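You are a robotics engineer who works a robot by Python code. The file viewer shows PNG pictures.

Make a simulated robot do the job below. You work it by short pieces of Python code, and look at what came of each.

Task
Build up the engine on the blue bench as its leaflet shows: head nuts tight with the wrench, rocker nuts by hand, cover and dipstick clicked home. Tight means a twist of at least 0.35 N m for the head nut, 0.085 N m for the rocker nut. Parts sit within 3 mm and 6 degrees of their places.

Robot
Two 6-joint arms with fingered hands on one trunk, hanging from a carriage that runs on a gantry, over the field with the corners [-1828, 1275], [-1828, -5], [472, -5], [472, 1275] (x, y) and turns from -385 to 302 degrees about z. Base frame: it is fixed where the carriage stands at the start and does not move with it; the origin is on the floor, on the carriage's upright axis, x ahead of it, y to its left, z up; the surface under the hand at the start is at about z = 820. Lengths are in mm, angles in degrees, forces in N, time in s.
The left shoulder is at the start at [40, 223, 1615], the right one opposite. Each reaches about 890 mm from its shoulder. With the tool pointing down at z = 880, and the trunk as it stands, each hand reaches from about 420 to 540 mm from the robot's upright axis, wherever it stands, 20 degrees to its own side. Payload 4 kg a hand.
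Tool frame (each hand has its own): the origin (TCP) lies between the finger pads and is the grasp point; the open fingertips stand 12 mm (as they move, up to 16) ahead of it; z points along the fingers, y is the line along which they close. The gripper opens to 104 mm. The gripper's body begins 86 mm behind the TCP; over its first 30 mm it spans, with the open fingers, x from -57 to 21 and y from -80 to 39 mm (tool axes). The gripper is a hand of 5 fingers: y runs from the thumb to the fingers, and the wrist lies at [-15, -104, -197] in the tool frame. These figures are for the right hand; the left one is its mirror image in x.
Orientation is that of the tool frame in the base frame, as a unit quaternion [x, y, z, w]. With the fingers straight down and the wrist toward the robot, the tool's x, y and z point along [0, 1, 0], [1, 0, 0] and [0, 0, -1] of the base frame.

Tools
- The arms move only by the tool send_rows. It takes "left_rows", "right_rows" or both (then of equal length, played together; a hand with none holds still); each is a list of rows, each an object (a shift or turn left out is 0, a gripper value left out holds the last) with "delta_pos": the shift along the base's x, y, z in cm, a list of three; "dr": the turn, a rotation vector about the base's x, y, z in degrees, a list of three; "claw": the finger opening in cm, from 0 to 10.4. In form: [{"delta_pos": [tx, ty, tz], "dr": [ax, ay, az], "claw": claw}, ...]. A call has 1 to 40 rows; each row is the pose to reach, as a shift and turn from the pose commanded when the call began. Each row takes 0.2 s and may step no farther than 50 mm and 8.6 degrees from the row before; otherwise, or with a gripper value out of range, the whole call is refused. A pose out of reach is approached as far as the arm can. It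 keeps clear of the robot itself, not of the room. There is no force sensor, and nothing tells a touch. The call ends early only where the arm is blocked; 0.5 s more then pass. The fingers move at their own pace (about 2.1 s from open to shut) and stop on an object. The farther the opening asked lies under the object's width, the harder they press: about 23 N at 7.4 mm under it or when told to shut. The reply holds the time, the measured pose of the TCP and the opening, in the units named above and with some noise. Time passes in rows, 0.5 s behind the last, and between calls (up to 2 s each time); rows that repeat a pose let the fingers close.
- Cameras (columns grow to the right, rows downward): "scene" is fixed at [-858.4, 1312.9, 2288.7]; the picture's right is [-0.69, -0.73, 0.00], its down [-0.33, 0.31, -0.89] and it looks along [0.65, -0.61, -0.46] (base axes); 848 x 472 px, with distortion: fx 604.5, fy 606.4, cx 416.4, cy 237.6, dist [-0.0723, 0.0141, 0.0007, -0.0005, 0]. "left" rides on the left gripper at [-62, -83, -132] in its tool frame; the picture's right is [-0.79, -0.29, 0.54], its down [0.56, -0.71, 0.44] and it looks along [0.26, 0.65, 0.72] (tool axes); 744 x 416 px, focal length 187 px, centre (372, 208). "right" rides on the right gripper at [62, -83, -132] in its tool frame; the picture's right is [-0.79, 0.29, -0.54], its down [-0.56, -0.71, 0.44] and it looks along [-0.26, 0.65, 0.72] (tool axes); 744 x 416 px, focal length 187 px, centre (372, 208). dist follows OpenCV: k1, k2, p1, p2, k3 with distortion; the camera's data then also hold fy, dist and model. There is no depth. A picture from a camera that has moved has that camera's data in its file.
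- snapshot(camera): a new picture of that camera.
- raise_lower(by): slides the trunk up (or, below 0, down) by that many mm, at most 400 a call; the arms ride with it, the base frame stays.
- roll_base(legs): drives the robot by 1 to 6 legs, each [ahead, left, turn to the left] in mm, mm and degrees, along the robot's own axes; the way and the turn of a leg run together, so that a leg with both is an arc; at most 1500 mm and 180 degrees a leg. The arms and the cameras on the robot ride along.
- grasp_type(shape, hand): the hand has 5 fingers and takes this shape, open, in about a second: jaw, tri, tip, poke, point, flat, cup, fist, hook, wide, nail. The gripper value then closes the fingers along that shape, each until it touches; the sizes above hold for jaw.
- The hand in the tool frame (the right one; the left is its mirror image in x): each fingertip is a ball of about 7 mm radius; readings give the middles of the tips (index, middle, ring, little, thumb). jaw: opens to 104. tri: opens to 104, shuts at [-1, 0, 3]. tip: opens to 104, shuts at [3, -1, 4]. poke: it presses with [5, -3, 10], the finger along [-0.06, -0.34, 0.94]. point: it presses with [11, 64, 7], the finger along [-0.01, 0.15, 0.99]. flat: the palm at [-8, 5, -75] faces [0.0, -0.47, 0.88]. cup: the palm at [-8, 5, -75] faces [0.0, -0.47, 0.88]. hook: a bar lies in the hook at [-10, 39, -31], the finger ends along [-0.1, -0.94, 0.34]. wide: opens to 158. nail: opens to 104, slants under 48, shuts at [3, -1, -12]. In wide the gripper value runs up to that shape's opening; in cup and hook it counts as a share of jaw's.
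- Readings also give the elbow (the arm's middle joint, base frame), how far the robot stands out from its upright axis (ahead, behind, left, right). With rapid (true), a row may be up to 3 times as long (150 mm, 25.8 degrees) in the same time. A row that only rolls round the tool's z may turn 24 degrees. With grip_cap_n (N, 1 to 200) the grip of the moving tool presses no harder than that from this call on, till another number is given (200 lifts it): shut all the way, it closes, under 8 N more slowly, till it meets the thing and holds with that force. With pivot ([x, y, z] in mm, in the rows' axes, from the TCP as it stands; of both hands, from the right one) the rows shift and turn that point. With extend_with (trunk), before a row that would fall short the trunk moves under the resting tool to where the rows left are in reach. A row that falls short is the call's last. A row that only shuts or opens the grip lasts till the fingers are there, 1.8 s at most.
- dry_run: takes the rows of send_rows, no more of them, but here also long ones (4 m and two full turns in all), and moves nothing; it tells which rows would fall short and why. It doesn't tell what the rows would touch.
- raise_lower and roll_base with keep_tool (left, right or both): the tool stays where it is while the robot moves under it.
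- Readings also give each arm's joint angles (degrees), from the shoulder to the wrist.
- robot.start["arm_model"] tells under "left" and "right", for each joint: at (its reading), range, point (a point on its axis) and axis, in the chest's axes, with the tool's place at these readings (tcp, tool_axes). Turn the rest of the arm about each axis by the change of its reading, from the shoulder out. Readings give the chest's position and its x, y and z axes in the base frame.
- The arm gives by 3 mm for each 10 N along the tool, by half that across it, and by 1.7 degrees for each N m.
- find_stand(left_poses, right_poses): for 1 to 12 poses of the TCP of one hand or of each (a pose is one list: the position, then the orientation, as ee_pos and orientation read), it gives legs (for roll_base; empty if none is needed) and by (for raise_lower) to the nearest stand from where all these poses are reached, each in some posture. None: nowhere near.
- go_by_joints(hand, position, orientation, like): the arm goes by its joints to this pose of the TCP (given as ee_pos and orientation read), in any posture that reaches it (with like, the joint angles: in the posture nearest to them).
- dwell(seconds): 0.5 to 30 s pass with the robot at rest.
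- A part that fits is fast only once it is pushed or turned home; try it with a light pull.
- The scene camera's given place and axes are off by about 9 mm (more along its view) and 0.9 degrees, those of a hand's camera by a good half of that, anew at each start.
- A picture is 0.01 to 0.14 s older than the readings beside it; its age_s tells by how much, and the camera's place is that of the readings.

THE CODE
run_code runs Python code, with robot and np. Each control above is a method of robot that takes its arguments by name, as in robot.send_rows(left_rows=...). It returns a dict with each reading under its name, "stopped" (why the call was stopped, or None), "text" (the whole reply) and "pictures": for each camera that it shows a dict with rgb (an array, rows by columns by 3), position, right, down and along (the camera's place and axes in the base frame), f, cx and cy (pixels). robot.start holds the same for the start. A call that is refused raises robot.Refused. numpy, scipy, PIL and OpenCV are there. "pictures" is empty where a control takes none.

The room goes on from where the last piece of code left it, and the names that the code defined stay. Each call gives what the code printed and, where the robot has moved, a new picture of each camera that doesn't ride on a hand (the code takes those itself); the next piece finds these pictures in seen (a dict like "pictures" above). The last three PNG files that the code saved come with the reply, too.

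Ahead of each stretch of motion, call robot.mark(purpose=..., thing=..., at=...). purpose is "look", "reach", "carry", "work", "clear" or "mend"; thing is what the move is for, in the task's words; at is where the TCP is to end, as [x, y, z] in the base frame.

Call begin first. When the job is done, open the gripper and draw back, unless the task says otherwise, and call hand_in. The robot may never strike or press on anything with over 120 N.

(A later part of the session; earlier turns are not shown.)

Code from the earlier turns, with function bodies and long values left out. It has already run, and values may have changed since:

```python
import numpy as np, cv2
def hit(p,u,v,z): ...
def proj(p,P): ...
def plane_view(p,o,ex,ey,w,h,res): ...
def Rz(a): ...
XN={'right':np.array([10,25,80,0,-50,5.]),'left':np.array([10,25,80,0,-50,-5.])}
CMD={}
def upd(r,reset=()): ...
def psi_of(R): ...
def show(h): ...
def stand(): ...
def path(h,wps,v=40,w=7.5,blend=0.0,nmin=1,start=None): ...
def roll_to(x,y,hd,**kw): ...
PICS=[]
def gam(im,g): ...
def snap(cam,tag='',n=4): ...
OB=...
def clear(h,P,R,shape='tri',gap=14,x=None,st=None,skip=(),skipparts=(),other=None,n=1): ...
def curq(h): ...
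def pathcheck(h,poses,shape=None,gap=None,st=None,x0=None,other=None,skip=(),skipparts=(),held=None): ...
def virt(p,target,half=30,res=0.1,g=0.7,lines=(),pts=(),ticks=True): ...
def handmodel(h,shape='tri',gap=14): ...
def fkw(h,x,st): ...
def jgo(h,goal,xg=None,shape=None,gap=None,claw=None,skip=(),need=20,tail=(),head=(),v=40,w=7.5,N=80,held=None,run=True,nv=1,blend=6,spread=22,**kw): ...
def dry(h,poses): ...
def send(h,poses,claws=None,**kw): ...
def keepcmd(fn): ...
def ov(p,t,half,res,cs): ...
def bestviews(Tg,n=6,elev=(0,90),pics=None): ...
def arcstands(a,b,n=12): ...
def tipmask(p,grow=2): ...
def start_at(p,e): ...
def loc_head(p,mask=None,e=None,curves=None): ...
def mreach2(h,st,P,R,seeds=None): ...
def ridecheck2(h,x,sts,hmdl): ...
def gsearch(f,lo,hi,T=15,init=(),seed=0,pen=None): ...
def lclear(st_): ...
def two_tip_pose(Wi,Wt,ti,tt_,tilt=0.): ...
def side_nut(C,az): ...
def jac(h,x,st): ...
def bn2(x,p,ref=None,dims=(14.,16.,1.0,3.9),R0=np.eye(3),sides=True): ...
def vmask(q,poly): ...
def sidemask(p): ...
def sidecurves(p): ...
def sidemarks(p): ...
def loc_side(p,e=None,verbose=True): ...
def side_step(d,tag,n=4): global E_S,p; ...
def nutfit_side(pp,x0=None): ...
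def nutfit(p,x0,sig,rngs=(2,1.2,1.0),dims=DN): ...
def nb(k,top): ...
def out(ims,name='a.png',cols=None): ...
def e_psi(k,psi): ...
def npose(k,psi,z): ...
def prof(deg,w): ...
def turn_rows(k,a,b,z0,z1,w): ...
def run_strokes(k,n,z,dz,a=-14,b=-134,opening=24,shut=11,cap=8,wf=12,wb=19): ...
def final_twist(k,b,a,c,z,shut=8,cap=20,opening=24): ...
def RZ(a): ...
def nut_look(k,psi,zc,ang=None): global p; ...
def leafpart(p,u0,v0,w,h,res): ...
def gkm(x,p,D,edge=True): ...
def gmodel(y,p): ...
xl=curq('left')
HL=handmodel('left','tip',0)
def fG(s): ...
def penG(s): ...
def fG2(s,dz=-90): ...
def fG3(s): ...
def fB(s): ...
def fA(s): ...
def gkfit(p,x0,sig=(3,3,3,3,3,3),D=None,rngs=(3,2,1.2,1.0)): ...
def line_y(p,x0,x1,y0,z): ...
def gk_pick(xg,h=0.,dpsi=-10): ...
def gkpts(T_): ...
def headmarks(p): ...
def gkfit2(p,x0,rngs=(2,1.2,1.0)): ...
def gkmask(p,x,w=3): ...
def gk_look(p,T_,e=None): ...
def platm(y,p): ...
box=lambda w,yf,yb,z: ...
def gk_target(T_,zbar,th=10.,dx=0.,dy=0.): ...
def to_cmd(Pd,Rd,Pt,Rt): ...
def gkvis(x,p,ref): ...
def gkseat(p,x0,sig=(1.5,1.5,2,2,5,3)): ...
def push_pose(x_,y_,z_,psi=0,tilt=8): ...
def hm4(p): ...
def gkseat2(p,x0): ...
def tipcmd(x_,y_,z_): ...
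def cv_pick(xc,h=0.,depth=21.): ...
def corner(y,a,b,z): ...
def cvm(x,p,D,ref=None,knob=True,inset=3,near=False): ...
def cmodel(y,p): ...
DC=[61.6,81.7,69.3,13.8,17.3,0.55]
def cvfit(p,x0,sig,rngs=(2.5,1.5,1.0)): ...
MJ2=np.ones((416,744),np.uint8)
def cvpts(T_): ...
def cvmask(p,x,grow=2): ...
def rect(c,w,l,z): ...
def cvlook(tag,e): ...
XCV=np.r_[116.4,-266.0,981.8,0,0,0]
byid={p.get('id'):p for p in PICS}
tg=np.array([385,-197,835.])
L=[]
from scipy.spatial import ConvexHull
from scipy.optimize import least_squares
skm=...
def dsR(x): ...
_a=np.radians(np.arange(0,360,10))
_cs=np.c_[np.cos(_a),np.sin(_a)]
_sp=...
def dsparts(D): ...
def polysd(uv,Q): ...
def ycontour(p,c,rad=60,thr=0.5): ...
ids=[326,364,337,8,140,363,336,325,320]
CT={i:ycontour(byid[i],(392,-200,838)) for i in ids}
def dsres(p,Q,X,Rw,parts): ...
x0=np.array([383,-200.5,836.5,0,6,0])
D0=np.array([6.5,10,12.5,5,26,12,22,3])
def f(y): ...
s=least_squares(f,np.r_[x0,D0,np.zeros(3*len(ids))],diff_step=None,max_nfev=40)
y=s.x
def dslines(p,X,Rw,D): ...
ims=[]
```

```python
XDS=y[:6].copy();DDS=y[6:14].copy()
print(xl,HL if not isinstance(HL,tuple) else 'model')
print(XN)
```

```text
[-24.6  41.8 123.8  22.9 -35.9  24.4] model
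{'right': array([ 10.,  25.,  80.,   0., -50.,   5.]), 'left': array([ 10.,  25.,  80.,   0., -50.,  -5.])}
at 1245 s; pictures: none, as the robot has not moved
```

```python
rows=[]
for p in PICS:
    if p['cam']=='right' and 'tips' in p:
        t=np.array(p['tips'])
        if t[1,2]<-10 and t[0,2]>0 : rows.append((round(t[0,1]-t[4,1],1),p['id'],t[0].tolist(),t[4].tolist(),t[1].tolist()))
rows.sort()
for r in rows[::max(1,len(rows)//25)]+rows[-3:]: print(r)
print(bestviews(np.array([300,-440,900.]),8))
```

```text
(np.float64(1.4), 197, [4.7, -2.7, 1.6], [6.5, -4.1, -40.5], [-10.4, -4.0, -47.0])
(np.float64(2.6), 200, [4.9, 0.0, 3.3], [5.4, -2.6, -41.0], [-10.4, -4.0, -47.0])
(np.float64(3.3), 195, [4.8, -0.1, 2.5], [6.1, -3.4, -40.8], [-10.4, -4.0, -47.0])
(np.float64(17.0), 315, [5.8, 8.3, 4.2], [0.1, -8.7, 1.8], [-10.6, -3.5, -52.4])
(np.float64(17.6), 321, [6.5, 8.4, 4.4], [0.1, -9.2, 3.3], [-10.3, -3.9, -52.9])
(np.float64(19.2), 343, [6.4, 9.3, 4.3], [0.1, -9.9, 1.8], [-10.2, -3.9, -48.7])
(np.float64(21.4), 351, [6.1, 9.8, 3.3], [-0.5, -11.6, 2.6], [-9.8, -3.9, -54.5])
(np.float64(22.1), 361, [6.1, 11.2, 4.1], [-1.1, -10.9, 1.9], [-10.2, -2.8, -58.4])
(np.float64(23.1), 349, [6.1, 9.8, 3.3], [-0.1, -13.3, 2.0], [-9.8, -3.9, -54.5])
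(np.float64(24.0), 353, [6.1, 9.8, 3.3], [0.0, -14.2, 2.2], [-9.8, -3.9, -54.5])
(np.float64(24.7), 369, [5.9, 10.6, 4.2], [0.4, -14.1, 3.3], [-9.7, -4.4, -54.3])
(np.float64(25.0), 346, [6.4, 11.7, 3.6], [0.1, -13.3, 3.2], [-9.9, -3.4, -57.4])
(np.float64(25.1), 366, [6.0, 10.7, 3.9], [0.5, -14.4, 2.7], [-9.3, -5.1, -47.0])
(np.float64(26.1), 357, [6.2, 12.4, 3.8], [-0.3, -13.7, 2.7], [-10.1, -4.4, -48.2])
(np.float64(26.3), 187, [6.8, 12.7, 4.2], [0.1, -13.6, 3.3], [-10.0, -2.0, -59.4])
(np.float64(27.5), 193, [6.6, 13.1, 4.7], [-0.6, -14.4, 3.1], [-10.7, -3.2, -55.3])
(np.float64(28.7), 192, [6.6, 13.1, 4.7], [-0.4, -15.6, 4.2], [-10.5, -2.8, -55.2])
(np.float64(34.6), 372, [7.5, 15.7, 4.3], [-0.3, -18.9, 2.4], [-10.3, -3.6, -47.2])
(np.float64(39.0), 318, [6.8, 19.2, 4.0], [0.2, -19.8, 1.6], [-9.9, -3.9, -47.4])
(np.float64(40.7), 356, [7.1, 19.3, 4.8], [0.4, -21.4, 2.9], [-9.2, -3.1, -47.0])
(np.float64(41.1), 340, [7.5, 19.8, 3.7], [-0.3, -21.3, 3.4], [-9.2, -3.9, -46.9])
(np.float64(41.9), 188, [6.5, 20.0, 3.6], [-0.1, -21.9, 3.0], [-9.8, -3.5, -48.5])
(np.float64(43.9), 324, [6.5, 21.1, 4.8], [0.2, -22.8, 2.8], [-10.3, -3.1, -47.2])
(np.float64(48.4), 159, [7.7, 23.2, 4.3], [-0.5, -25.2, 2.2], [-10.2, -4.5, -47.4])
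(np.float64(60.0), 306, [7.7, 27.8, 4.1], [-1.4, -32.2, 3.2], [-9.6, -4.1, -55.0])
(np.float64(61.9), 312, [8.4, 30.1, 4.0], [1.0, -31.8, 3.6], [-10.0, -3.8, -52.3])
(np.float64(62.5), 311, [8.3, 30.7, 4.6], [1.0, -31.8, 3.6], [-10.0, -3.8, -52.3])
(np.float64(74.0), 310, [9.0, 36.2, 4.1], [-0.4, -37.8, 2.7], [-10.6, -4.4, -47.0])
(np.float64(94.1), 387, [9.9, 45.7, 4.4], [0.0, -48.4, 3.4], [-9.9, -3.9, -47.5])
(np.float64(94.7), 384, [9.6, 46.3, 3.8], [0.0, -48.4, 3.4], [-9.9, -3.9, -47.5])
(np.float64(114.8), 202, [11.2, 55.2, 4.4], [0.6, -59.6, 0.8], [-10.4, -4.0, -47.0])
(np.float64(94.7), 385, [9.9, 46.3, 4.1], [0.0, -48.4, 3.4], [-9.9, -3.9, -47.5])
(np.float64(113.2), 373, [10.7, 55.9, 2.8], [0.1, -57.3, 1.3], [-10.3, -3.6, -47.2])
(np.float64(114.8), 202, [11.2, 55.2, 4.4], [0.6, -59.6, 0.8], [-10.4, -4.0, -47.0])
[(73, 332, 60, 36), (112, 331, 72, 35), (115, 11, 37, 81), (125, 13, 41, 81), (147, 47, 5, -164), (148, 48, 4, -164), (149, 46, 4, -164), (150, 49, 9, -165)]
at 1245 s; pictures: none, as the robot has not moved
```

```python
def tips_at(g):  # opening g -> index, thumb centres (tool frame), tip shape
    d=g+14.5;return np.array([5.4+0.047*d,d/2-1.0,4.1]),np.array([0.,-d/2-1.0,2.8])
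ez_=np.array([0,-0.58,1.]);ez_/=np.linalg.norm(ez_)
ims=[]
for i in (332,11,13):
    p=byid[i];ims.append(gam(plane_view(p,np.array([604,-398.4,830.])+ez_*130,[-1,0,0],-ez_,420,135,0.25),0.9))
out(ims,cols=1)
```

```text
at 1245 s; pictures: a.png
```

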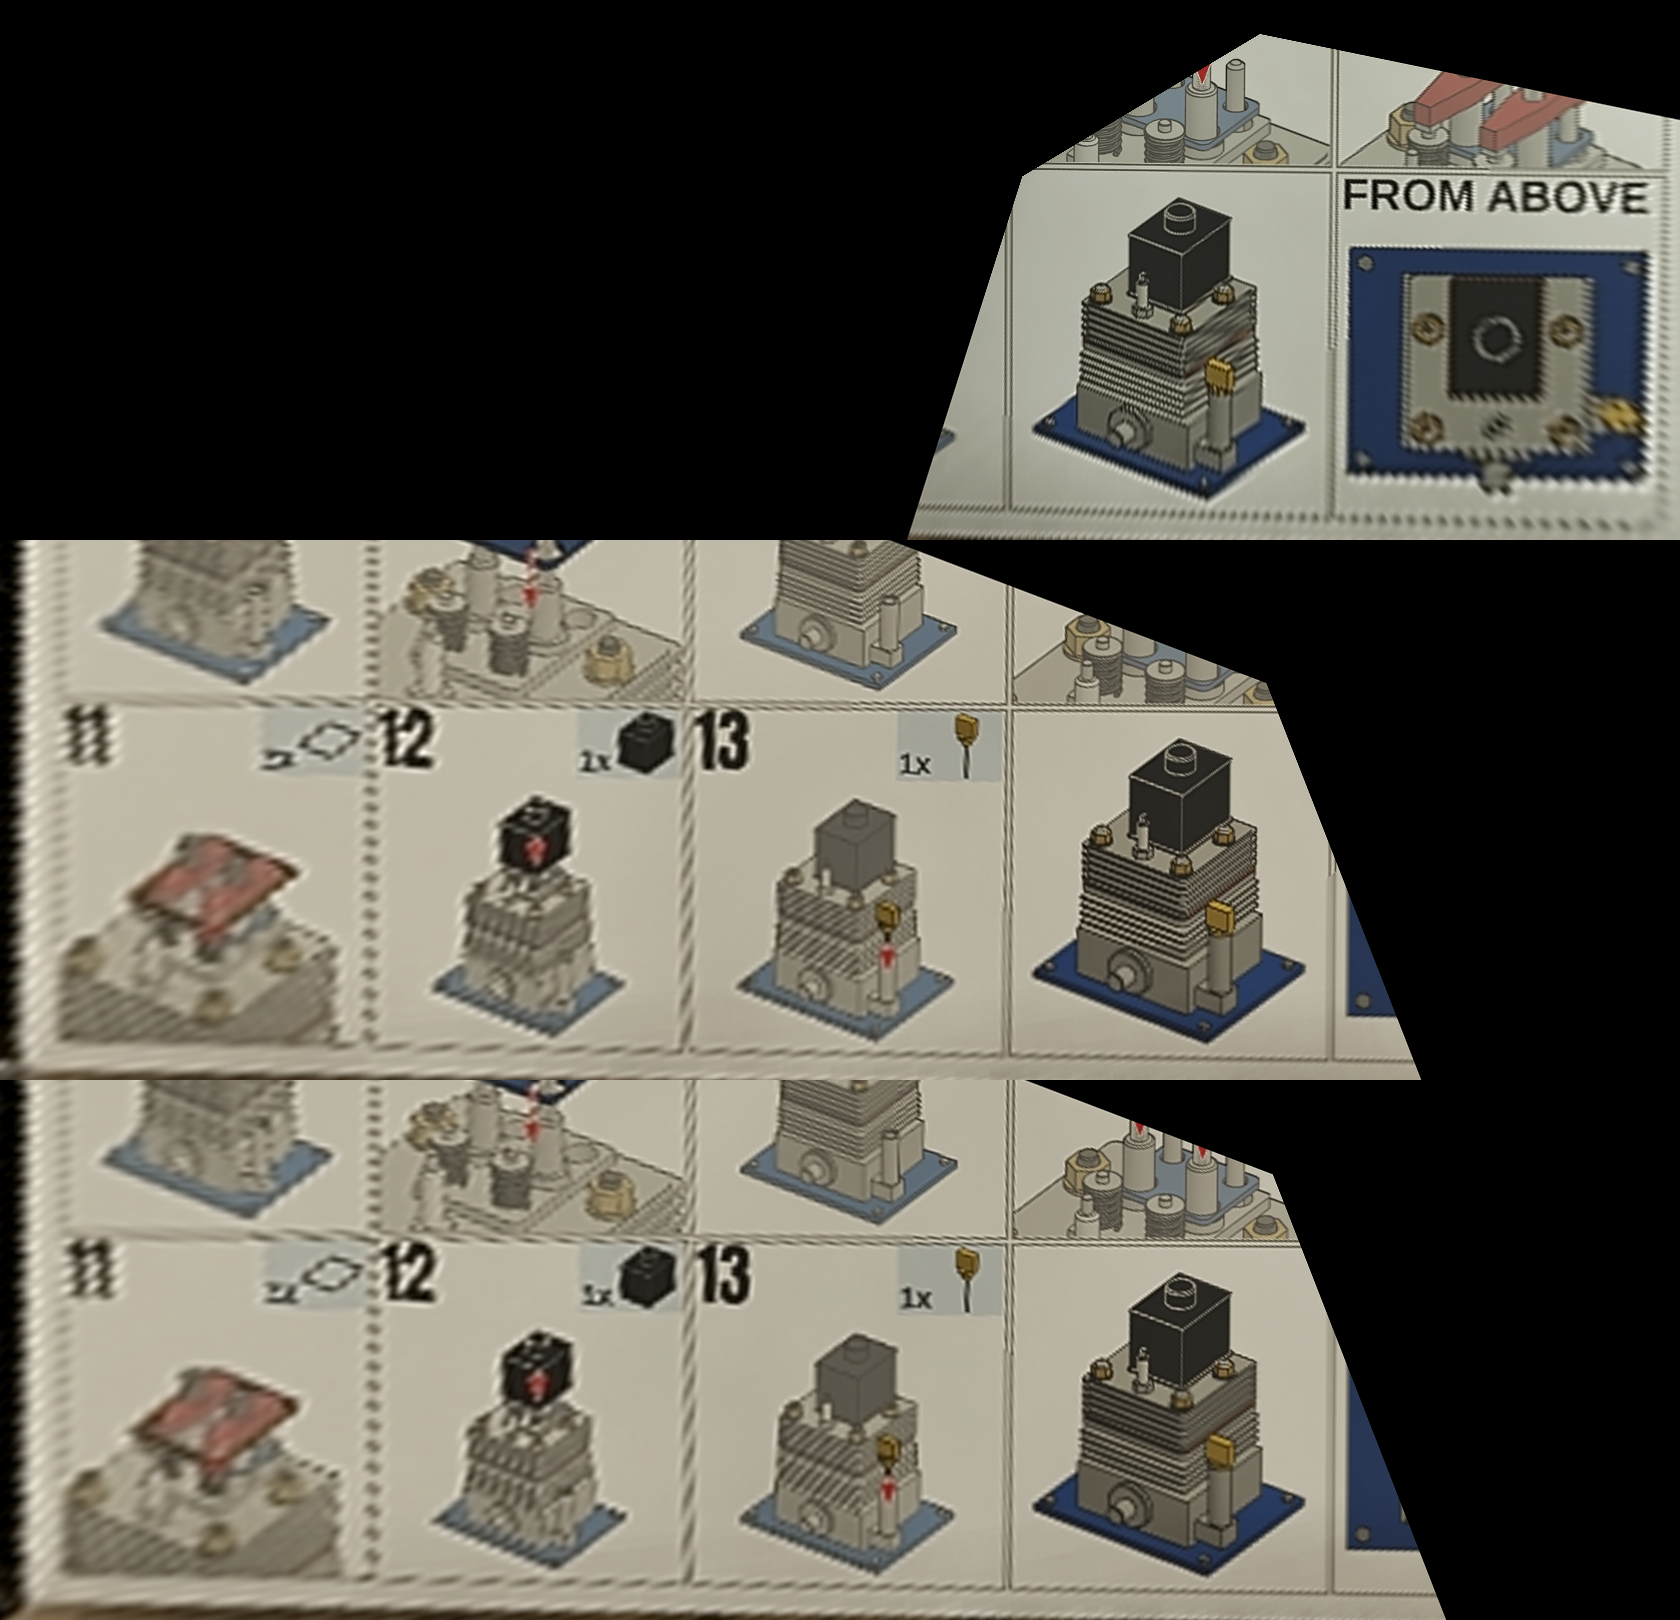

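```python
OB['cover']=('b',np.array([116.4,-266.2,1016.3]),np.array([31.5,41.5,35.]),np.eye(3));OB['knob']=('c',np.array([116.4,-266.2,1060.]),np.array([14.,9.]),None)
DIP=OB.pop('dip')
TUBE=np.array([29.4,-214.3,918.5])
def dpose(C,gam_,tilt,g=25):
    """pinch centred on C, thumb->index along yaw gam_"""
    u=Rz(gam_)[:,0];ti,tt=tips_at(g);return two_tip_pose(np.array(C)+u,np.array(C)-u,ti,tt,tilt)
for t1 in(20,30,40,45,50,55):
    P,R=dpose((438,-201,834.8),-92,-t1,36);print('pick',t1,P,round(psi_of(R),1),clear('right',P,R,'tip',36,n=4),clear('right',P,R,'tip',36,skipparts=('indextip','thumbtip','index','thumb')))
for g_ in(-60,-90,-120):
  for t2 in(0,20,50,60,70,80):
    P,R=dpose(TUBE+[0,0,17],g_,t2,33);print('ins',g_,t2,clear('right',P,R,'tip',33,n=3))
```

```text
pick 20 [ 435.4 -201.2  839.4] -100.5 [(2.7, 'tray', 'thumbtip'), (5.6, 'holder', 'thumbtip'), (5.7, 'table', 'thumbtip'), (148.7, 'leaf', 'index')] (26.7, 'holder', 'middle')
pick 30 [ 436.3 -201.2  839.8] -100.4 [(2.7, 'tray', 'thumbtip'), (5.6, 'holder', 'thumbtip'), (5.7, 'table', 'thumbtip'), (147.6, 'leaf', 'index')] (29.5, 'holder', 'middle')
pick 40 [ 437.2 -201.3  840. ] -100.2 [(2.8, 'tray', 'thumbtip'), (5.6, 'holder', 'thumbtip'), (5.8, 'table', 'thumbtip'), (146.1, 'leaf', 'index')] (32.4, 'holder', 'middle')
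pick 45 [ 437.6 -201.3  840.1] -100.1 [(2.8, 'tray', 'thumbtip'), (5.6, 'holder', 'thumbtip'), (5.8, 'table', 'thumbtip'), (145.4, 'leaf', 'index')] (33.9, 'holder', 'middle')
pick 50 [ 438.1 -201.3  840.1] -100.1 [(2.8, 'tray', 'thumbtip'), (5.6, 'holder', 'thumbtip'), (5.8, 'table', 'thumbtip'), (144.6, 'leaf', 'index')] (28.9, 'tray', 'camera')
pick 55 [ 438.5 -201.3  840.1] -100.0 [(2.9, 'tray', 'thumbtip'), (5.6, 'holder', 'thumbtip'), (5.9, 'table', 'thumbtip'), (143.8, 'leaf', 'index')] (16.6, 'tray', 'camera')
ins -60 0 [(-4.8, 'head', 'index'), (1.1, 'block', 'indextip'), (10.4, 'nutBR', 'index')]
ins -60 20 [(1.3, 'block', 'indextip'), (4.9, 'head', 'index'), (11.5, 'tube', 'thumbtip')]
ins -60 50 [(1.4, 'block', 'indextip'), (5.3, 'head', 'indextip'), (11.5, 'tube', 'thumbtip')]
ins -60 60 [(1.4, 'block', 'indextip'), (5.3, 'head', 'indextip'), (11.5, 'tube', 'thumbtip')]
ins -60 70 [(1.4, 'block', 'indextip'), (5.4, 'head', 'indextip'), (11.5, 'tube', 'thumbtip')]
ins -60 80 [(1.4, 'block', 'indextip'), (5.4, 'head', 'indextip'), (11.5, 'tube', 'thumbtip')]
ins -90 0 [(10.4, 'head', 'thumb'), (11.6, 'tube', 'thumbtip'), (12.8, 'block', 'thumbtip')]
ins -90 20 [(11.5, 'tube', 'thumbtip'), (12.8, 'block', 'thumbtip'), (16.8, 'head', 'thumbtip')]
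ins -90 50 [(11.5, 'tube', 'thumbtip'), (12.6, 'block', 'thumbtip'), (16.7, 'head', 'thumbtip')]
ins -90 60 [(11.5, 'tube', 'thumbtip'), (12.6, 'block', 'thumbtip'), (16.7, 'head', 'thumbtip')]
ins -90 70 [(11.5, 'tube', 'thumbtip'), (12.5, 'block', 'thumbtip'), (16.6, 'head', 'thumbtip')]
ins -90 80 [(11.5, 'tube', 'thumbtip'), (12.5, 'block', 'thumbtip'), (16.6, 'head', 'thumbtip')]
ins -120 0 [(-8.1, 'head', 'thumb'), (-1.0, 'nutFR', 'thumb'), (1.0, 'block', 'thumbtip')]
ins -120 20 [(1.2, 'block', 'thumbtip'), (2.6, 'head', 'thumb'), (11.5, 'tube', 'thumbtip')]
ins -120 50 [(1.3, 'block', 'thumbtip'), (5.3, 'head', 'thumbtip'), (11.5, 'tube', 'thumbtip')]
ins -120 60 [(1.2, 'block', 'thumbtip'), (5.3, 'head', 'thumbtip'), (11.5, 'tube', 'thumbtip')]
ins -120 70 [(1.2, 'block', 'thumbtip'), (5.2, 'head', 'thumbtip'), (11.5, 'tube', 'thumbtip')]
ins -120 80 [(1.2, 'block', 'thumbtip'), (5.2, 'head', 'thumbtip'), (11.5, 'tube', 'thumbtip')]
at 1245 s; pictures: none, as the robot has not moved
```

```python
def pushpose(X,gam_=-90,tilt=0,g=70):
    P,R=dpose((0,0,0),gam_,tilt,g);ti,_=tips_at(g);return np.array(X,float)-R@ti,R
SEEDS=[XN['right'],XN['right']+[0,0,0,-40,-10,0],XN['right']+[0,20,0,60,-10,-30]]
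def chain(st_,poses,seeds=SEEDS):
    m,x_=mreach2('right',st_,*poses[0],seeds);ms=[m];xs=[x_]
    for P,R in poses[1:]:
        m,x2=mreach2('right',st_,P,R,[x_]);ms.append(m);xs.append(x2);x_=x2
    return ms,xs
for t1 in(25,45):
    A=[pushpose((356,-214.5,839)),pushpose((416,-214.5,839)),dpose((438,-201,834.8),-92,-t1),dpose((438,-201,880),-92,-t1)]
    print('tray',t1);r=gsearch(lambda s:chain(s,A),(100,100,-130,1380),(472,520,-30,1560),T=10)
    Bp=[dpose(TUBE+[0,0,95],-90,103-t1),dpose(TUBE+[0,0,17],-90,103-t1),dpose(TUBE+[0,0,17],-65,103-t1),dpose(TUBE+[0,0,17],-115,103-t1)]
    print('tube',t1);r=gsearch(lambda s:chain(s,Bp),(-200,100,-130,1380),(472,520,-30,1560),T=10)
```

```text
tray 25
1081 28.9 [ 472.  446.  -36. 1391.] [30. 39. 29. 29.] [[-36, 43, 99, -6, -54, 92], [-25, 33, 99, -8, -61, 81], [-2, 18, 78, -31, -79, 64], [-3, 21, 87, -28, -86, 60]]
1081 28.7 [ 472.  440.  -36. 1398.] [30. 39. 29. 30.] [[-36, 41, 99, -7, -53, 92], [-25, 32, 98, -9, -60, 81], [-2, 18, 77, -32, -78, 65], [-3, 20, 87, -29, -85, 61]]
tube 25
1021 24.0 [ 249.  100. -105. 1388.] [25. 32. 24. 24.] [[-17, 27, 119, 91, -57, 23], [-14, 21, 104, 93, -61, 9], [3, 17, 88, 91, -91, 1], [-28, 13, 116, 79, -36, 18]]
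1021 24.0 [ 246.  100. -105. 1401.] [27. 31. 24. 24.] [[-16, 25, 117, 90, -58, 21], [-13, 19, 102, 92, -62, 7], [4, 16, 85, 90, -91, -1], [-27, 12, 113, 80, -36, 15]]
tray 45
1236 22.7 [ 472.  426.  -36. 1380.] [26. 38. 23. 23.] [[-40, 44, 104, -7, -56, 95], [-28, 33, 104, -9, -64, 82], [5, 12, 66, -49, -87, 57], [3, 13, 76, -48, -92, 51]]
1236 22.6 [ 472.  403.  -34. 1408.] [23. 34. 23. 23.] [[-43, 39, 102, -13, -53, 99], [-32, 30, 102, -14, -60, 88], [1, 11, 65, -48, -87, 63], [-1, 13, 76, -47, -92, 56]]
tube 45
1064 24.9 [ 253.  340.  -85. 1380.] [39. 37. 25. 27.] [[3, 32, 105, 66, -55, 39], [3, 27, 93, 69, -51, 25], [21, 26, 70, 82, -77, -2], [-6, 15, 104, 30, -39, 59]]
1064 24.7 [ 209.  371.  -79. 1380.] [38. 35. 26. 25.] [[1, 33, 106, 61, -51, 45], [2, 27, 94, 65, -47, 31], [19, 28, 72, 83, -71, 1], [-6, 14, 102, 21, -37, 68]]
at 1245 s; pictures: none, as the robot has not moved
```

```python
def both(s,t1,gs=(-90,)):
    A=[pushpose((356,-214.5,839),-80),pushpose((416,-214.5,839),-80),dpose((438,-201,834.8),-92,-t1),dpose((438,-201,880),-92,-t1)]
    m1,x1=chain(s,A)
    if min(m1)<-10: return m1+[-10],x1
    Bp=[dpose(TUBE+[0,0,95],gs[0],103-t1)]+[dpose(TUBE+[0,0,17],g_,103-t1) for g_ in gs]
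    m2,x2=chain(s,Bp);return m1+m2,x1+x2
for t1 in(30,45):
  for gs in((-90,),(-115,),(-70,)):
    print(t1,gs);r=gsearch(lambda s:both(s,t1,gs),(200,100,-110,1340),(472,520,-30,1520),T=9)
ps_=seen['scene'] if 'scene' in seen else None
```

```text
30 (-90,)
164 2.5 [ 335.  396.  -43. 1429.] [23. 16.  7.  7.  2.  6.] [[-11, 11, 91, -20, -54, 56], [-4, 4, 85, -26, -55, 55], [22, -4, 42, -59, -74, 73], [19, -5, 55, -57, -80, 64], [-64, 61, 69, 45, 57, 109], [-29, 44, 31, 6, 67, 128]]
164 2.4 [ 366.  382.  -49. 1417.] [19. 12.  3.  2.  7.  5.] [[-11, 8, 94, -20, -55, 48], [-4, 0, 88, -26, -55, 47], [19, -8, 48, -63, -74, 68], [17, -9, 60, -62, -78, 59], [-59, 64, 68, 37, 57, 114], [-24, 46, 30, -3, 69, 131]]
30 (-115,)
193 6.1 [ 377.  328.  -41. 1520.] [20. 14.  7.  6.  7.  6.] [[-20, 8, 78, -35, -37, 74], [-13, 3, 74, -39, -40, 72], [14, -4, 33, -63, -68, 88], [9, -5, 52, -61, -74, 77], [-59, 41, 74, 62, 49, 90], [-32, 29, 32, 30, 58, 111]]
193 6.1 [ 376.  330.  -42. 1520.] [20. 14.  6.  6.  8.  6.] [[-19, 8, 78, -34, -37, 73], [-13, 3, 74, -39, -39, 72], [15, -4, 32, -64, -67, 89], [9, -5, 51, -61, -73, 77], [-58, 42, 74, 62, 49, 90], [-31, 30, 33, 29, 58, 111]]
30 (-70,)
181 0.6 [ 264.  270.  -33. 1483.] [9. 5. 2. 1. 2. 2.] [[-21, -3, 88, -43, -50, 76], [-13, -7, 81, -47, -51, 76], [16, -10, 39, -61, -80, 88], [11, -11, 54, -61, -86, 79], [-64, 42, 66, 20, 68, 106], [-35, 32, 25, -1, 84, 115]]
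181 0.5 [ 245.  262.  -31. 1487.] [8. 4. 2. 1. 0. 7.] [[-20, -4, 86, -45, -50, 79], [-12, -7, 80, -49, -52, 79], [18, -10, 35, -60, -81, 91], [13, -11, 51, -60, -87, 81], [-66, 41, 69, 22, 65, 103], [-40, 31, 34, 2, 78, 112]]
45 (-90,)
136 -9.8 [ 348.  493.  -45. 1340.] [ 34.  26.  -4.   7. -10.  14.] [[-1, 23, 94, -4, -66, 48], [7, 14, 88, -12, -67, 45], [45, 0, 12, -64, -77, 69], [38, 0, 34, -62, -84, 55], [-66, 89, 67, 74, 59, 105], [-52, 68, 58, 30, 44, 121]]
136 -10.0 [ 262.  170.  -33. 1397.] [ -0.  -6. -10.  -1. -10.] [[-34, -23, 109, -55, -51, 63], [-26, -23, 103, -60, -53, 63], [10, -22, 52, -75, -101, 75], [7, -23, 63, -79, -103, 66]]
45 (-115,)
117 -10.0 [ 249.  241.  -36. 1355.] [ -5. -10.  -7.  -9. -10.] [[-23, -17, 114, -44, -63, 51], [-15, -22, 106, -49, -64, 52], [18, -19, 51, -74, -100, 67], [16, -20, 61, -77, -103, 58]]
117 -10.0 [ 275.  199.  -35. 1360.] [-10.  -5. -10.  -1. -10.] [[-32, -22, 117, -48, -57, 53], [-24, -23, 110, -54, -58, 53], [9, -21, 61, -77, -101, 66], [7, -23, 71, -81, -103, 58]]
45 (-70,)
175 -1.1 [ 367.  277.  -40. 1485.] [15.  9.  2.  1. -1. -0.] [[-28, 3, 91, -37, -43, 71], [-21, -3, 87, -41, -45, 69], [16, -10, 31, -70, -83, 84], [10, -11, 49, -71, -88, 72], [-66, 52, 61, 20, 64, 101], [-25, 39, 6, -14, 88, 109]]
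175 -1.1 [ 357.  268.  -39. 1503.] [13.  8. -1.  0.  3. -1.] [[-27, 2, 87, -41, -40, 76], [-20, -4, 82, -45, -43, 74], [21, -10, 18, -70, -82, 91], [12, -11, 42, -70, -87, 77], [-63, 48, 58, 16, 64, 102], [-21, 36, 2, -16, 91, 108]]
at 1245 s; pictures: none, as the robot has not moved
```

```python
def trayf(s,t1,g0=-80):
    A=[pushpose((356,-214.5,839),g0),pushpose((416,-214.5,839),g0),dpose((438,-201,834.8),-90,-t1),dpose((438,-201,880),-90,-t1)]
    return chain(s,A)
def tubef(s,t2):
    Bp=[dpose(TUBE+[0,0,95],-100,t2),dpose(TUBE+[0,0,17],-112,t2),dpose(TUBE+[0,0,17],-65,25),dpose(TUBE+[0,0,17],-95,25),dpose(TUBE+[0,0,70],-90,25)]
    m,x_=chain(s,Bp)
    if min(m)>5: m=m+[lclear(s)[0]/3]
    return m,x_
for hz in(1466,1420):
  for t1 in(35,45):
    print(hz,t1);r=gsearch(lambda s:trayf(s,t1),(300,250,-90,hz),(465,520,-30,hz+0.01),T=5)
    r=gsearch(lambda s:tubef(s,103-t1),(50,200,-110,hz),(400,520,-30,hz+0.01),T=7)
sc=[p for p in PICS if p['cam']=='scene']
print(len(sc));
p=seen['scene'];print(hit(sc[-1],185,310,0),hit(sc[-1],265,330,0))
```

```text
1466 35
335 22.7 [ 461.  378.  -30. 1466.] [23. 31. 23. 25.] [[-43, 32, 90, -25, -37, 100], [-35, 26, 91, -22, -44, 89], [-6, 12, 66, -43, -78, 74], [-9, 13, 78, -41, -84, 68]]
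335 22.7 [ 463.  376.  -30. 1466.] [23. 31. 23. 24.] [[-43, 31, 90, -25, -37, 100], [-35, 26, 91, -22, -44, 88], [-6, 11, 66, -44, -78, 74], [-9, 13, 78, -41, -84, 68]]
255 25.9 [ 393.  267.  -97. 1466.] [30. 26. 27. 28. 32. 85.] [[6, 33, 81, 95, -52, 10], [4, 26, 72, 96, -40, 2], [17, 20, 74, 56, -71, -24], [5, 16, 89, 34, -56, 12], [6, 20, 96, 38, -65, 13]]
255 25.8 [ 382.  266.  -97. 1466.] [31. 27. 27. 26. 29. 83.] [[5, 31, 82, 92, -52, 11], [3, 25, 74, 93, -40, 4], [17, 19, 75, 54, -72, -23], [5, 14, 89, 32, -57, 12], [7, 18, 97, 36, -66, 12]]
1466 45
347 19.4 [ 465.  356.  -30. 1466.] [20. 29. 19. 20.] [[-46, 30, 91, -28, -38, 102], [-37, 24, 93, -25, -44, 90], [-3, 8, 59, -51, -83, 73], [-7, 9, 72, -50, -89, 65]]
347 19.4 [ 465.  356.  -30. 1466.] [20. 29. 19. 21.] [[-46, 30, 91, -28, -38, 102], [-37, 24, 93, -25, -44, 90], [-3, 8, 59, -51, -83, 73], [-6, 9, 72, -49, -89, 65]]
331 27.5 [ 400.  212. -100. 1466.] [37. 27. 31. 28. 32. 72.] [[-2, 33, 95, 81, -52, 17], [-4, 25, 87, 75, -39, 15], [11, 21, 82, 56, -73, -23], [0, 17, 95, 35, -58, 11], [1, 21, 103, 40, -66, 12]]
331 27.4 [ 400.  211. -101. 1466.] [37. 28. 31. 27. 31. 71.] [[-1, 32, 95, 80, -53, 17], [-4, 24, 87, 74, -40, 15], [12, 20, 82, 56, -74, -23], [0, 16, 95, 35, -58, 10], [1, 20, 103, 40, -67, 11]]
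1420 35
384 24.5 [ 462.  420.  -34. 1420.] [25. 35. 24. 27.] [[-41, 40, 96, -12, -42, 92], [-31, 32, 97, -11, -50, 80], [-1, 14, 69, -42, -80, 65], [-3, 15, 80, -39, -86, 59]]
384 24.5 [ 465.  419.  -35. 1420.] [25. 35. 24. 26.] [[-41, 40, 96, -12, -42, 91], [-31, 32, 97, -11, -50, 79], [0, 13, 69, -42, -79, 65], [-2, 15, 80, -40, -86, 59]]
296 28.5 [ 400.  279.  -97. 1420.] [33. 29. 29. 29. 33. 71.] [[7, 35, 86, 92, -54, 18], [3, 28, 81, 88, -41, 14], [20, 21, 78, 55, -76, -19], [8, 18, 93, 34, -63, 15], [10, 21, 100, 39, -71, 15]]
296 28.3 [ 400.  278.  -98. 1420.] [33. 29. 29. 28. 32. 70.] [[8, 34, 86, 91, -55, 18], [4, 27, 80, 87, -41, 14], [21, 21, 78, 54, -77, -19], [9, 17, 93, 33, -63, 15], [11, 20, 99, 39, -72, 15]]
1420 45
545 21.4 [ 455.  398.  -32. 1420.] [21. 32. 22. 23.] [[-45, 39, 99, -16, -44, 96], [-34, 31, 100, -15, -51, 83], [1, 10, 63, -50, -85, 64], [-1, 11, 74, -48, -91, 57]]
545 21.3 [ 445.  398.  -31. 1420.] [21. 32. 21. 23.] [[-45, 39, 99, -16, -45, 97], [-34, 31, 100, -15, -52, 84], [2, 10, 63, -49, -86, 65], [-1, 12, 74, -48, -92, 58]]
435 29.2 [ 400.  229. -100. 1420.] [40. 29. 34. 30. 34. 68.] [[-1, 36, 100, 78, -53, 26], [-5, 27, 94, 68, -41, 26], [13, 22, 88, 56, -78, -17], [2, 18, 101, 35, -64, 16], [4, 23, 107, 40, -72, 17]]
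435 29.1 [ 400.  238.  -99. 1420.] [40. 29. 33. 30. 34. 69.] [[0, 36, 99, 78, -53, 26], [-4, 27, 93, 68, -41, 26], [14, 22, 86, 56, -77, -17], [3, 18, 100, 34, -64, 16], [5, 23, 106, 40, -71, 17]]
19
Traceback (most recent call last):
  File "code723", line 15, in <module>
    p=seen['scene'];print(hit(sc[-1],185,310,0),hit(sc[-1],265,330,0))
                          ~~~^^^^^^^^^^^^^^^^^^
  File "code2", line 13, in hit
    o,d=ray(p,u,v); return o+d*(z-o[2])/d[2]
        ~~~^^^^^^^
TypeError: 'numpy.ndarray' object is not callable
at 1245 s; pictures: none, as the robot has not moved
```

```python
def ray(p,u,v):
    f=p['f'];K=np.array([[f,0,p['cx']],[0,p.get('fy',f),p['cy']],[0,0,1.]]);d=p.get('dist')
    n=cv2.undistortPoints(np.array([[[u,v]]],float),K,np.array(d if d is not None else np.zeros(5),float))[0,0]
    d=n[0]*np.array(p['right'])+n[1]*np.array(p['down'])+np.array(p['along']);return np.array(p['position'],float),d/np.linalg.norm(d)
p=seen['scene'];print(hit(p,185,310,0),hit(p,265,330,0))
hz=stand()[3]
for s in[(460,360,-35),(460,360,-47),(460,340,-47),(460,380,-47),(460,360,-55),(460,340,-60)]:
    for t1 in(35,42):
        m,xs=trayf(s+(hz,),t1,-85);print(s,t1,np.round(m),np.round(xs[0]),np.round(xs[2]),lclear(s+(hz,)),fkw('left',xl,s+(hz,))[0])
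for s in[(390,260,-97),(380,300,-88),(350,300,-85),(320,320,-80),(300,300,-80),(250,320,-75)]:
    for t2 in(68,61):
        m,xs=tubef(s+(hz,),t2);print(s,t2,np.round(m),np.round(xs[1]),np.round(xs[2]))
```

```text
[2693.3  125.8    0. ] [2118.7 -156.7    0. ]
(460, 360, -35) 35 [29. 30. 18. 19.] [-37.  26.  92. -24. -43.  91.] [ -3.   7.  64. -50. -76.  72.] (694.6, 'table', 'indextip') [1023.1  402.9 1073.8]
(460, 360, -35) 42 [29. 30. 17. 17.] [-37.  26.  92. -24. -43.  91.] [  1.   5.  57. -55. -79.  71.] (694.6, 'table', 'indextip') [1023.1  402.9 1073.8]
(460, 360, -47) 35 [28. 21. 10. 10.] [-23.  17.  90. -21. -44.  67.] [  7.  -1.  54. -62. -70.  69.] (611.0, 'table', 'indextip') [1019.7  284.9 1073.8]
(460, 360, -47) 42 [28. 21.  9.  9.] [-23.  17.  90. -21. -44.  67.] [ 11.  -2.  45. -67. -73.  71.] (611.0, 'table', 'indextip') [1019.7  284.9 1073.8]
(460, 340, -47) 35 [27. 19.  9.  8.] [-26.  15.  92. -23. -44.  68.] [  4.  -3.  57. -63. -71.  69.] (598.6, 'table', 'indextip') [1019.7  264.9 1073.8]
(460, 340, -47) 42 [27. 19.  8.  7.] [-26.  15.  92. -23. -44.  68.] [  8.  -4.  49. -68. -74.  70.] (598.6, 'table', 'indextip') [1019.7  264.9 1073.8]
(460, 380, -47) 35 [30. 23. 11. 11.] [-21.  18.  88. -19. -44.  66.] [ 10.  -0.  50. -61. -69.  70.] (623.8, 'table', 'indextip') [1019.7  304.9 1073.8]
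(460, 380, -47) 42 [30. 23. 10. 10.] [-21.  18.  88. -19. -44.  66.] [ 14.  -1.  41. -66. -71.  72.] (623.8, 'table', 'indextip') [1019.7  304.9 1073.8]
(460, 360, -55) 35 [22. 14.  5.  4.] [-15.  10.  87. -20. -44.  53.] [ 13.  -6.  45. -70. -66.  70.] (553.5, 'table', 'indextip') [1003.8  207.7 1073.8]
(460, 360, -55) 42 [22. 14.  4.  3.] [-15.  10.  87. -20. -44.  53.] [ 17.  -7.  34. -75. -69.  73.] (553.5, 'table', 'indextip') [1003.8  207.7 1073.8]
(460, 340, -60) 35 [16.  9.  1. -1.] [-13.   5.  87. -22. -44.  46.] [ 13. -11.  43. -76. -65.  71.] (507.5, 'table', 'indextip') [ 988.4  140.9 1073.8]
(460, 340, -60) 42 [16.  9.  0. -1.] [-13.   5.  87. -22. -44.  46.] [ 18. -11.  32. -81. -69.  74.] (507.5, 'table', 'indextip') [ 988.4  140.9 1073.8]
(390, 260, -97) 68 [31. 27. 28. 28. 32. 84.] [  2.  26.  74.  95. -40.   2.] [ 16.  20.  76.  55. -71. -23.]
(390, 260, -97) 61 [34. 26. 28. 28. 32. 84.] [  0.  25.  80.  79. -38.  13.] [ 16.  20.  76.  55. -71. -23.]
(380, 300, -88) 68 [31. 20. 28. 35. 39. 93.] [ -2.  33.  73. 106. -32.   1.] [ 12.  29.  76.  62. -65. -18.]
(380, 300, -88) 61 [29. 18. 28. 35. 39. 93.] [ -4.  31.  80.  85. -30.  16.] [ 12.  29.  76.  62. -65. -18.]
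(350, 300, -85) 68 [24. 14. 31. 35. 41. 91.] [ -7.  33.  79. 104. -26.   5.] [  6.  30.  83.  61. -62. -12.]
(350, 300, -85) 61 [22. 13. 31. 35. 41. 91.] [ -9.  31.  86.  79. -25.  23.] [  6.  30.  83.  61. -62. -12.]
(320, 320, -80) 68 [16.  8. 33. 36. 40. 95.] [-11.  34.  82. 103. -20.   8.] [  3.  32.  85.  60. -58.  -7.]
(320, 320, -80) 61 [16.  8. 33. 36. 40. 95.] [-12.  31.  88.  72. -20.  32.] [  3.  32.  85.  60. -58.  -7.]
(300, 300, -80) 68 [13.  5. 36. 34. 36. 90.] [-15.  32.  88.  96. -17.  14.] [ -1.  30.  91.  57. -57.  -3.]
(300, 300, -80) 61 [14.  7. 36. 34. 36. 90.] [-16.  28.  93.  63. -19.  38.] [ -1.  30.  91.  57. -57.  -3.]
(250, 320, -75) 68 [ 7.  0. 37. 31. 35.] [-17.  27.  91.  76. -12.  31.] [ -3.  29.  94.  52. -55.   4.]
(250, 320, -75) 61 [11.  4. 37. 31. 35.] [-17.  23.  94.  46. -16.  53.] [ -3.  29.  94.  52. -55.   4.]
at 1245 s; pictures: none, as the robot has not moved
```

```python
P0,R0=CMD['right']
robot.mark(purpose='clear',thing='cover',at=[float(P0[0]),float(P0[1]),1102.])
ps=[(P0,R0)]+path('right',[(P0+[0,0,70],R0)],25,5)
print(pathcheck('right',ps[1:],'jaw',82,skip=()),dry('right',ps))
send('right',ps,[82]*len(ps));upd(robot.dwell(seconds=0.5));show('right')
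p=snap('right','cover done');PCD=p
start_at(p,np.array([-0.7,4.3,3.6]));m=cvmask(p,XCV)&tipmask(p)
Pt,Rt=loc_head(p,m,None,hm4(p));p['mask']=(MJ2&tipmask(p)).astype(np.uint8);x=cvfit(p,XCV,[1,1,1,1,1,1])
out([ov(p,np.array([110,-255,1010.]),75,0.16,cvm(x,p,DC)),p['rgb']])
```

```text
{'margin': 28.1, 'clear': (6.4, 'cover', 'thumbtip', 0), 'jump': 5, 'n': 5, 'x': array([-11.3,  68.9, 115.9,  85.1, -56.6, -29.6])} (True, 'every row is in reach')
right t 1248.3 P [ 118.1 -263.9 1103.7] err [-0.4  4.2  1.9] rerr [-0.4 -0.   0.6] psi 1.8 tilt 1.7 gap 83.7 q [-12.2  69.9 116.9  85.3 -55.5 -29.4]
fit [ 0.09  0.19  0.02 -0.02  0.02 -0.05] sd [0.4  0.41 0.37 0.09 0.09 0.06] n 105 / 134 med 0.19
tool by camera [ 119.4 -262.4 1104.7] minus reading [1.3 1.5 1. ] minus cmd [1.  5.7 2.9]
fit [ 115.78 -264.54  983.12   -2.15    0.84    0.11] sd [0.16 0.12 0.56 0.18 0.16 0.16] med [0.13]
at 1248 s; pictures: scene, a.png
```

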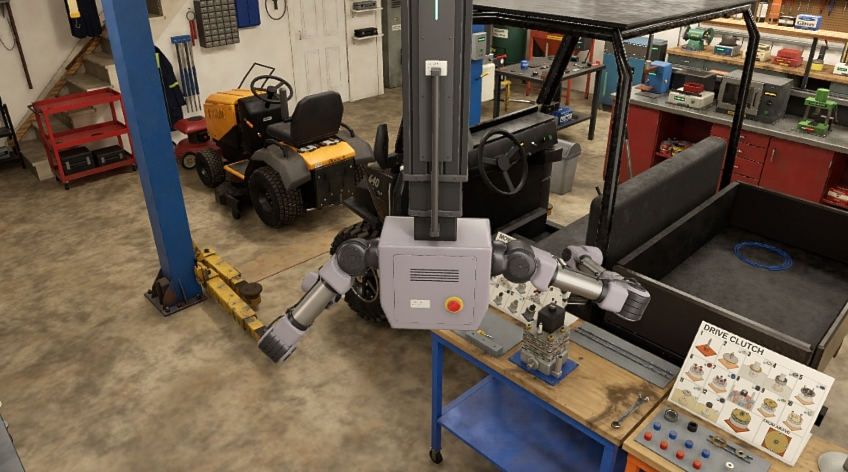

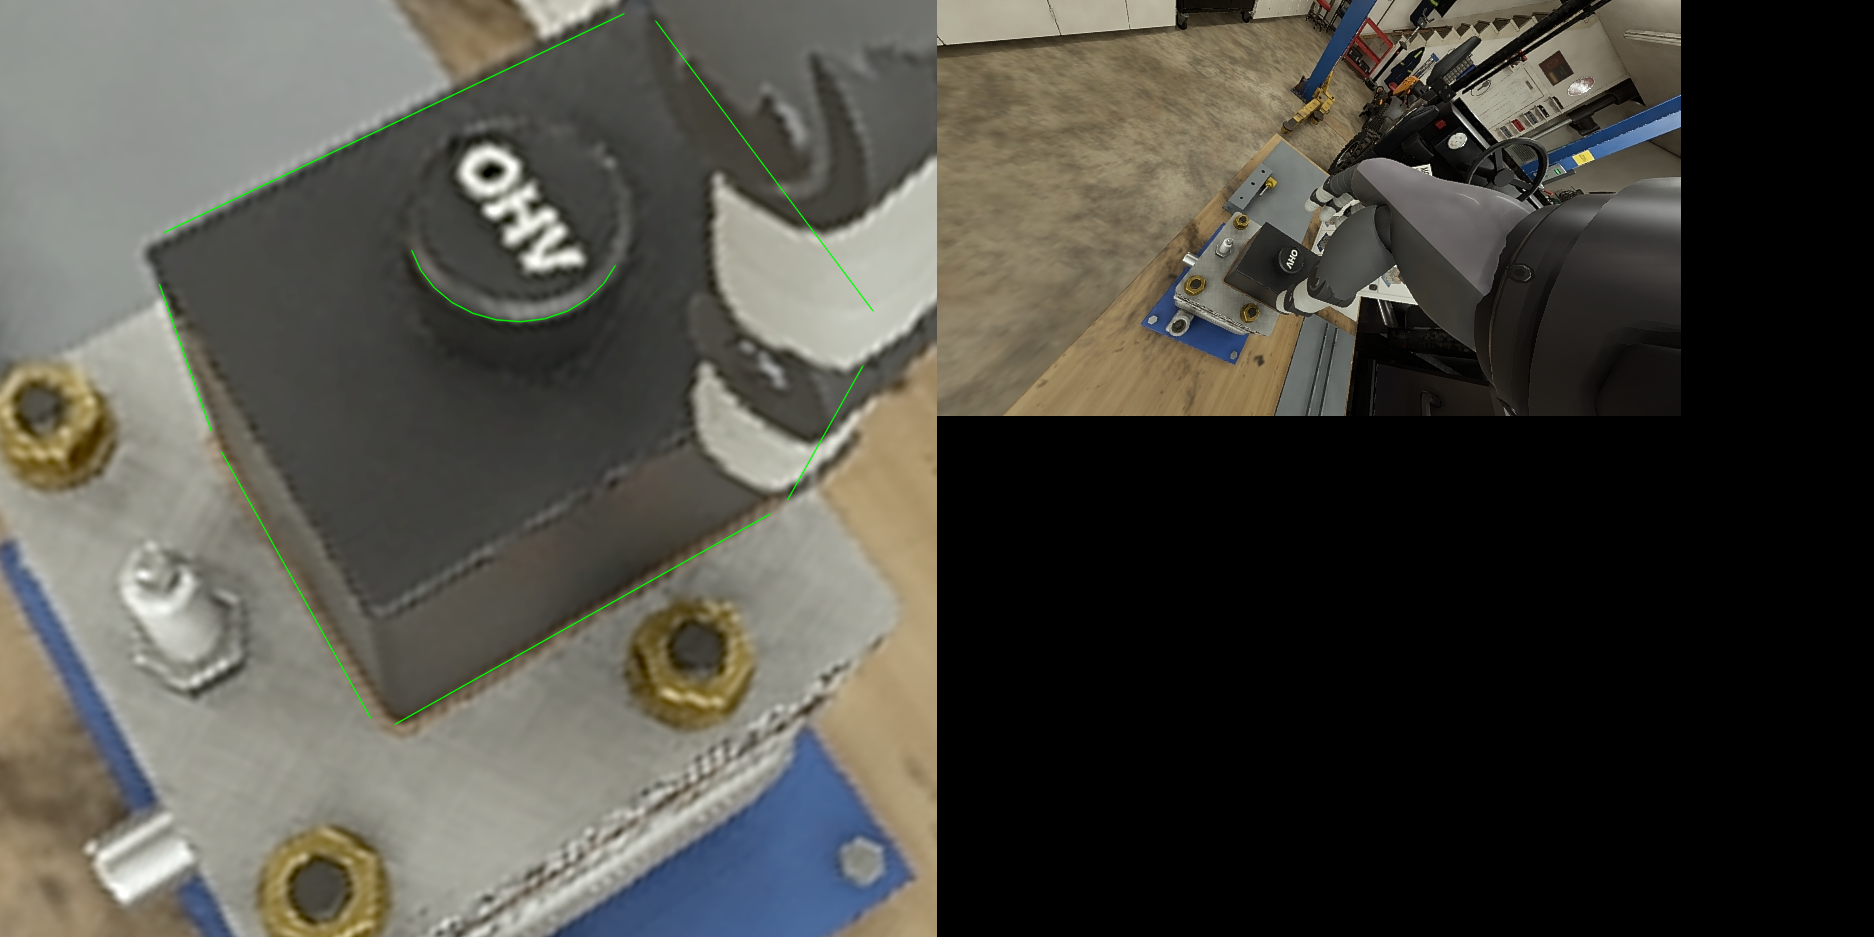

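```python
OB['dip']=DIP
S1=(460,372,-33);st=stand();x0=curq('right')
sts=arcstands(st,S1+(st[3],));print(ridecheck2('right',x0,sts,handmodel('right','jaw',84)),min(lclear(s)[0] for s in sts))
g=pushpose((356,-214.5,839+40),-85,-5)
robot.mark(purpose='reach',thing='dipstick',at=[float(v) for v in pushpose((356,-214.5,839),-85,-5)[0]])
keepcmd(lambda:roll_to(*S1))
upd(robot.grasp_type(shape='tip',hand='right'));show('right')
m,xs=trayf(stand(),40,-85);print(m,xs[0])
ps=jgo('right',g,xs[0],'tip',72,run=False,need=25)
print(np.round([np.r_[P,psi_of(R),np.degrees(np.arccos(-R[2,2]))] for P,R in ps]),dry('right',ps))
```

```text
(23.8, 'knob', 'thumbtip') 423.1
stand [ 460.5  371.5  -33.  1467.4]
right t 1251.7 P [ 586.7 -190.7 1104.4] err [-0.2  3.5  1.1] rerr [-0.3 -0.1  0.5] psi 15.9 tilt 1.7 gap 98.1 q [-12.2  70.  116.9  85.3 -55.4 -29.4]
[np.float64(27.527212278198874), np.float64(32.97135742178827), np.float64(19.414035711062823), np.float64(20.407713934683823)] [-38.5  27.8  90.7 -23.2 -42.6  94.6]
plan (2.1999999999999993, (27.2, 'holder', 'thumbtip'), 23) {'margin': 25.0, 'clear': (27.2, 'holder', 'thumbtip', 15), 'jump': 9, 'n': 16, 'x': array([-41. ,  30.7, 100.7, -19.8, -54.3,  90. ])}
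[[ 584. -198. 1093.   12.    2.]
 [ 579. -204. 1075.    5.    2.]
 [ 571. -209. 1057.   -3.    3.]
 [ 562. -212. 1041.  -10.    3.]
 [ 552. -215. 1026.  -17.    3.]
 [ 539. -216. 1011.  -25.    3.]
 [ 525. -216.  996.  -32.    3.]
 [ 509. -214.  981.  -39.    3.]
 [ 491. -212.  967.  -47.    3.]
 [ 471. -208.  952.  -54.    3.]
 [ 450. -204.  938.  -61.    3.]
 [ 427. -198.  924.  -69.    3.]
 [ 403. -191.  910.  -76.    3.]
 [ 377. -183.  897.  -83.    4.]
 [ 357. -176.  887.  -89.    5.]
 [ 348. -173.  883.  -91.    5.]] (True, 'every row is in reach')
at 1252 s; pictures: scene
```

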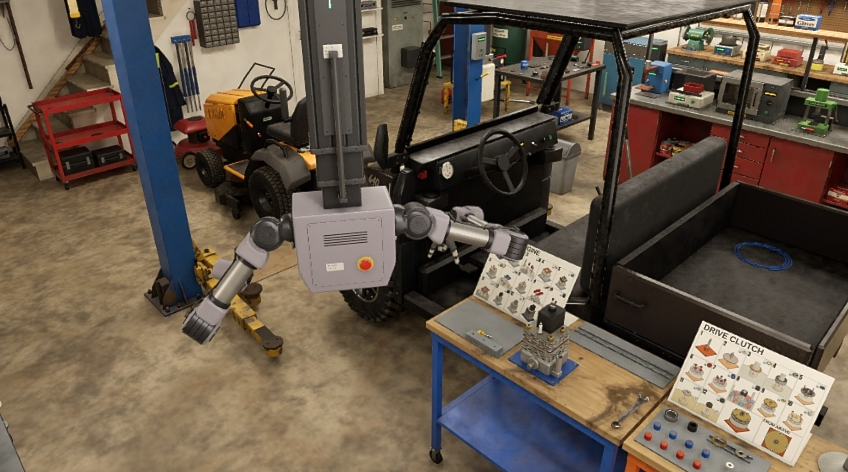

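```python
send('right',ps,[72]*len(ps));upd(robot.dwell(seconds=0.5));show('right')
p=snap('right','dip hover');PD1=p;print(p['tips'])
HB=np.array([[260,-187.2,847],[425,-187.2,847],[425,-147,847],[260,-147,847],[260,-187.2,847.]])
out([virt(p,(372,-190,838),70,0.16,g=0.8,lines=dslines(p,XDS[:3],dsR(XDS),DDS)+[HB]),p['rgb']])
```

```text
right t 1255.8 P [ 348.1 -170.4  883.8] err [0.2 2.6 0.9] rerr [0.1 0.2 0.6] psi -90.7 tilt 5.2 gap 75.0 q [-41.6  30.7 101.5 -19.8 -54.5  89.5]
[[  9.1  41.8   5.1]
 [-10.2  -4.1 -46.2]
 [-26.3  -7.6 -54.9]
 [-42.5 -10.3 -62. ]
 [ -0.3 -44.3   2.8]]
at 1256 s; pictures: scene, a.png
```

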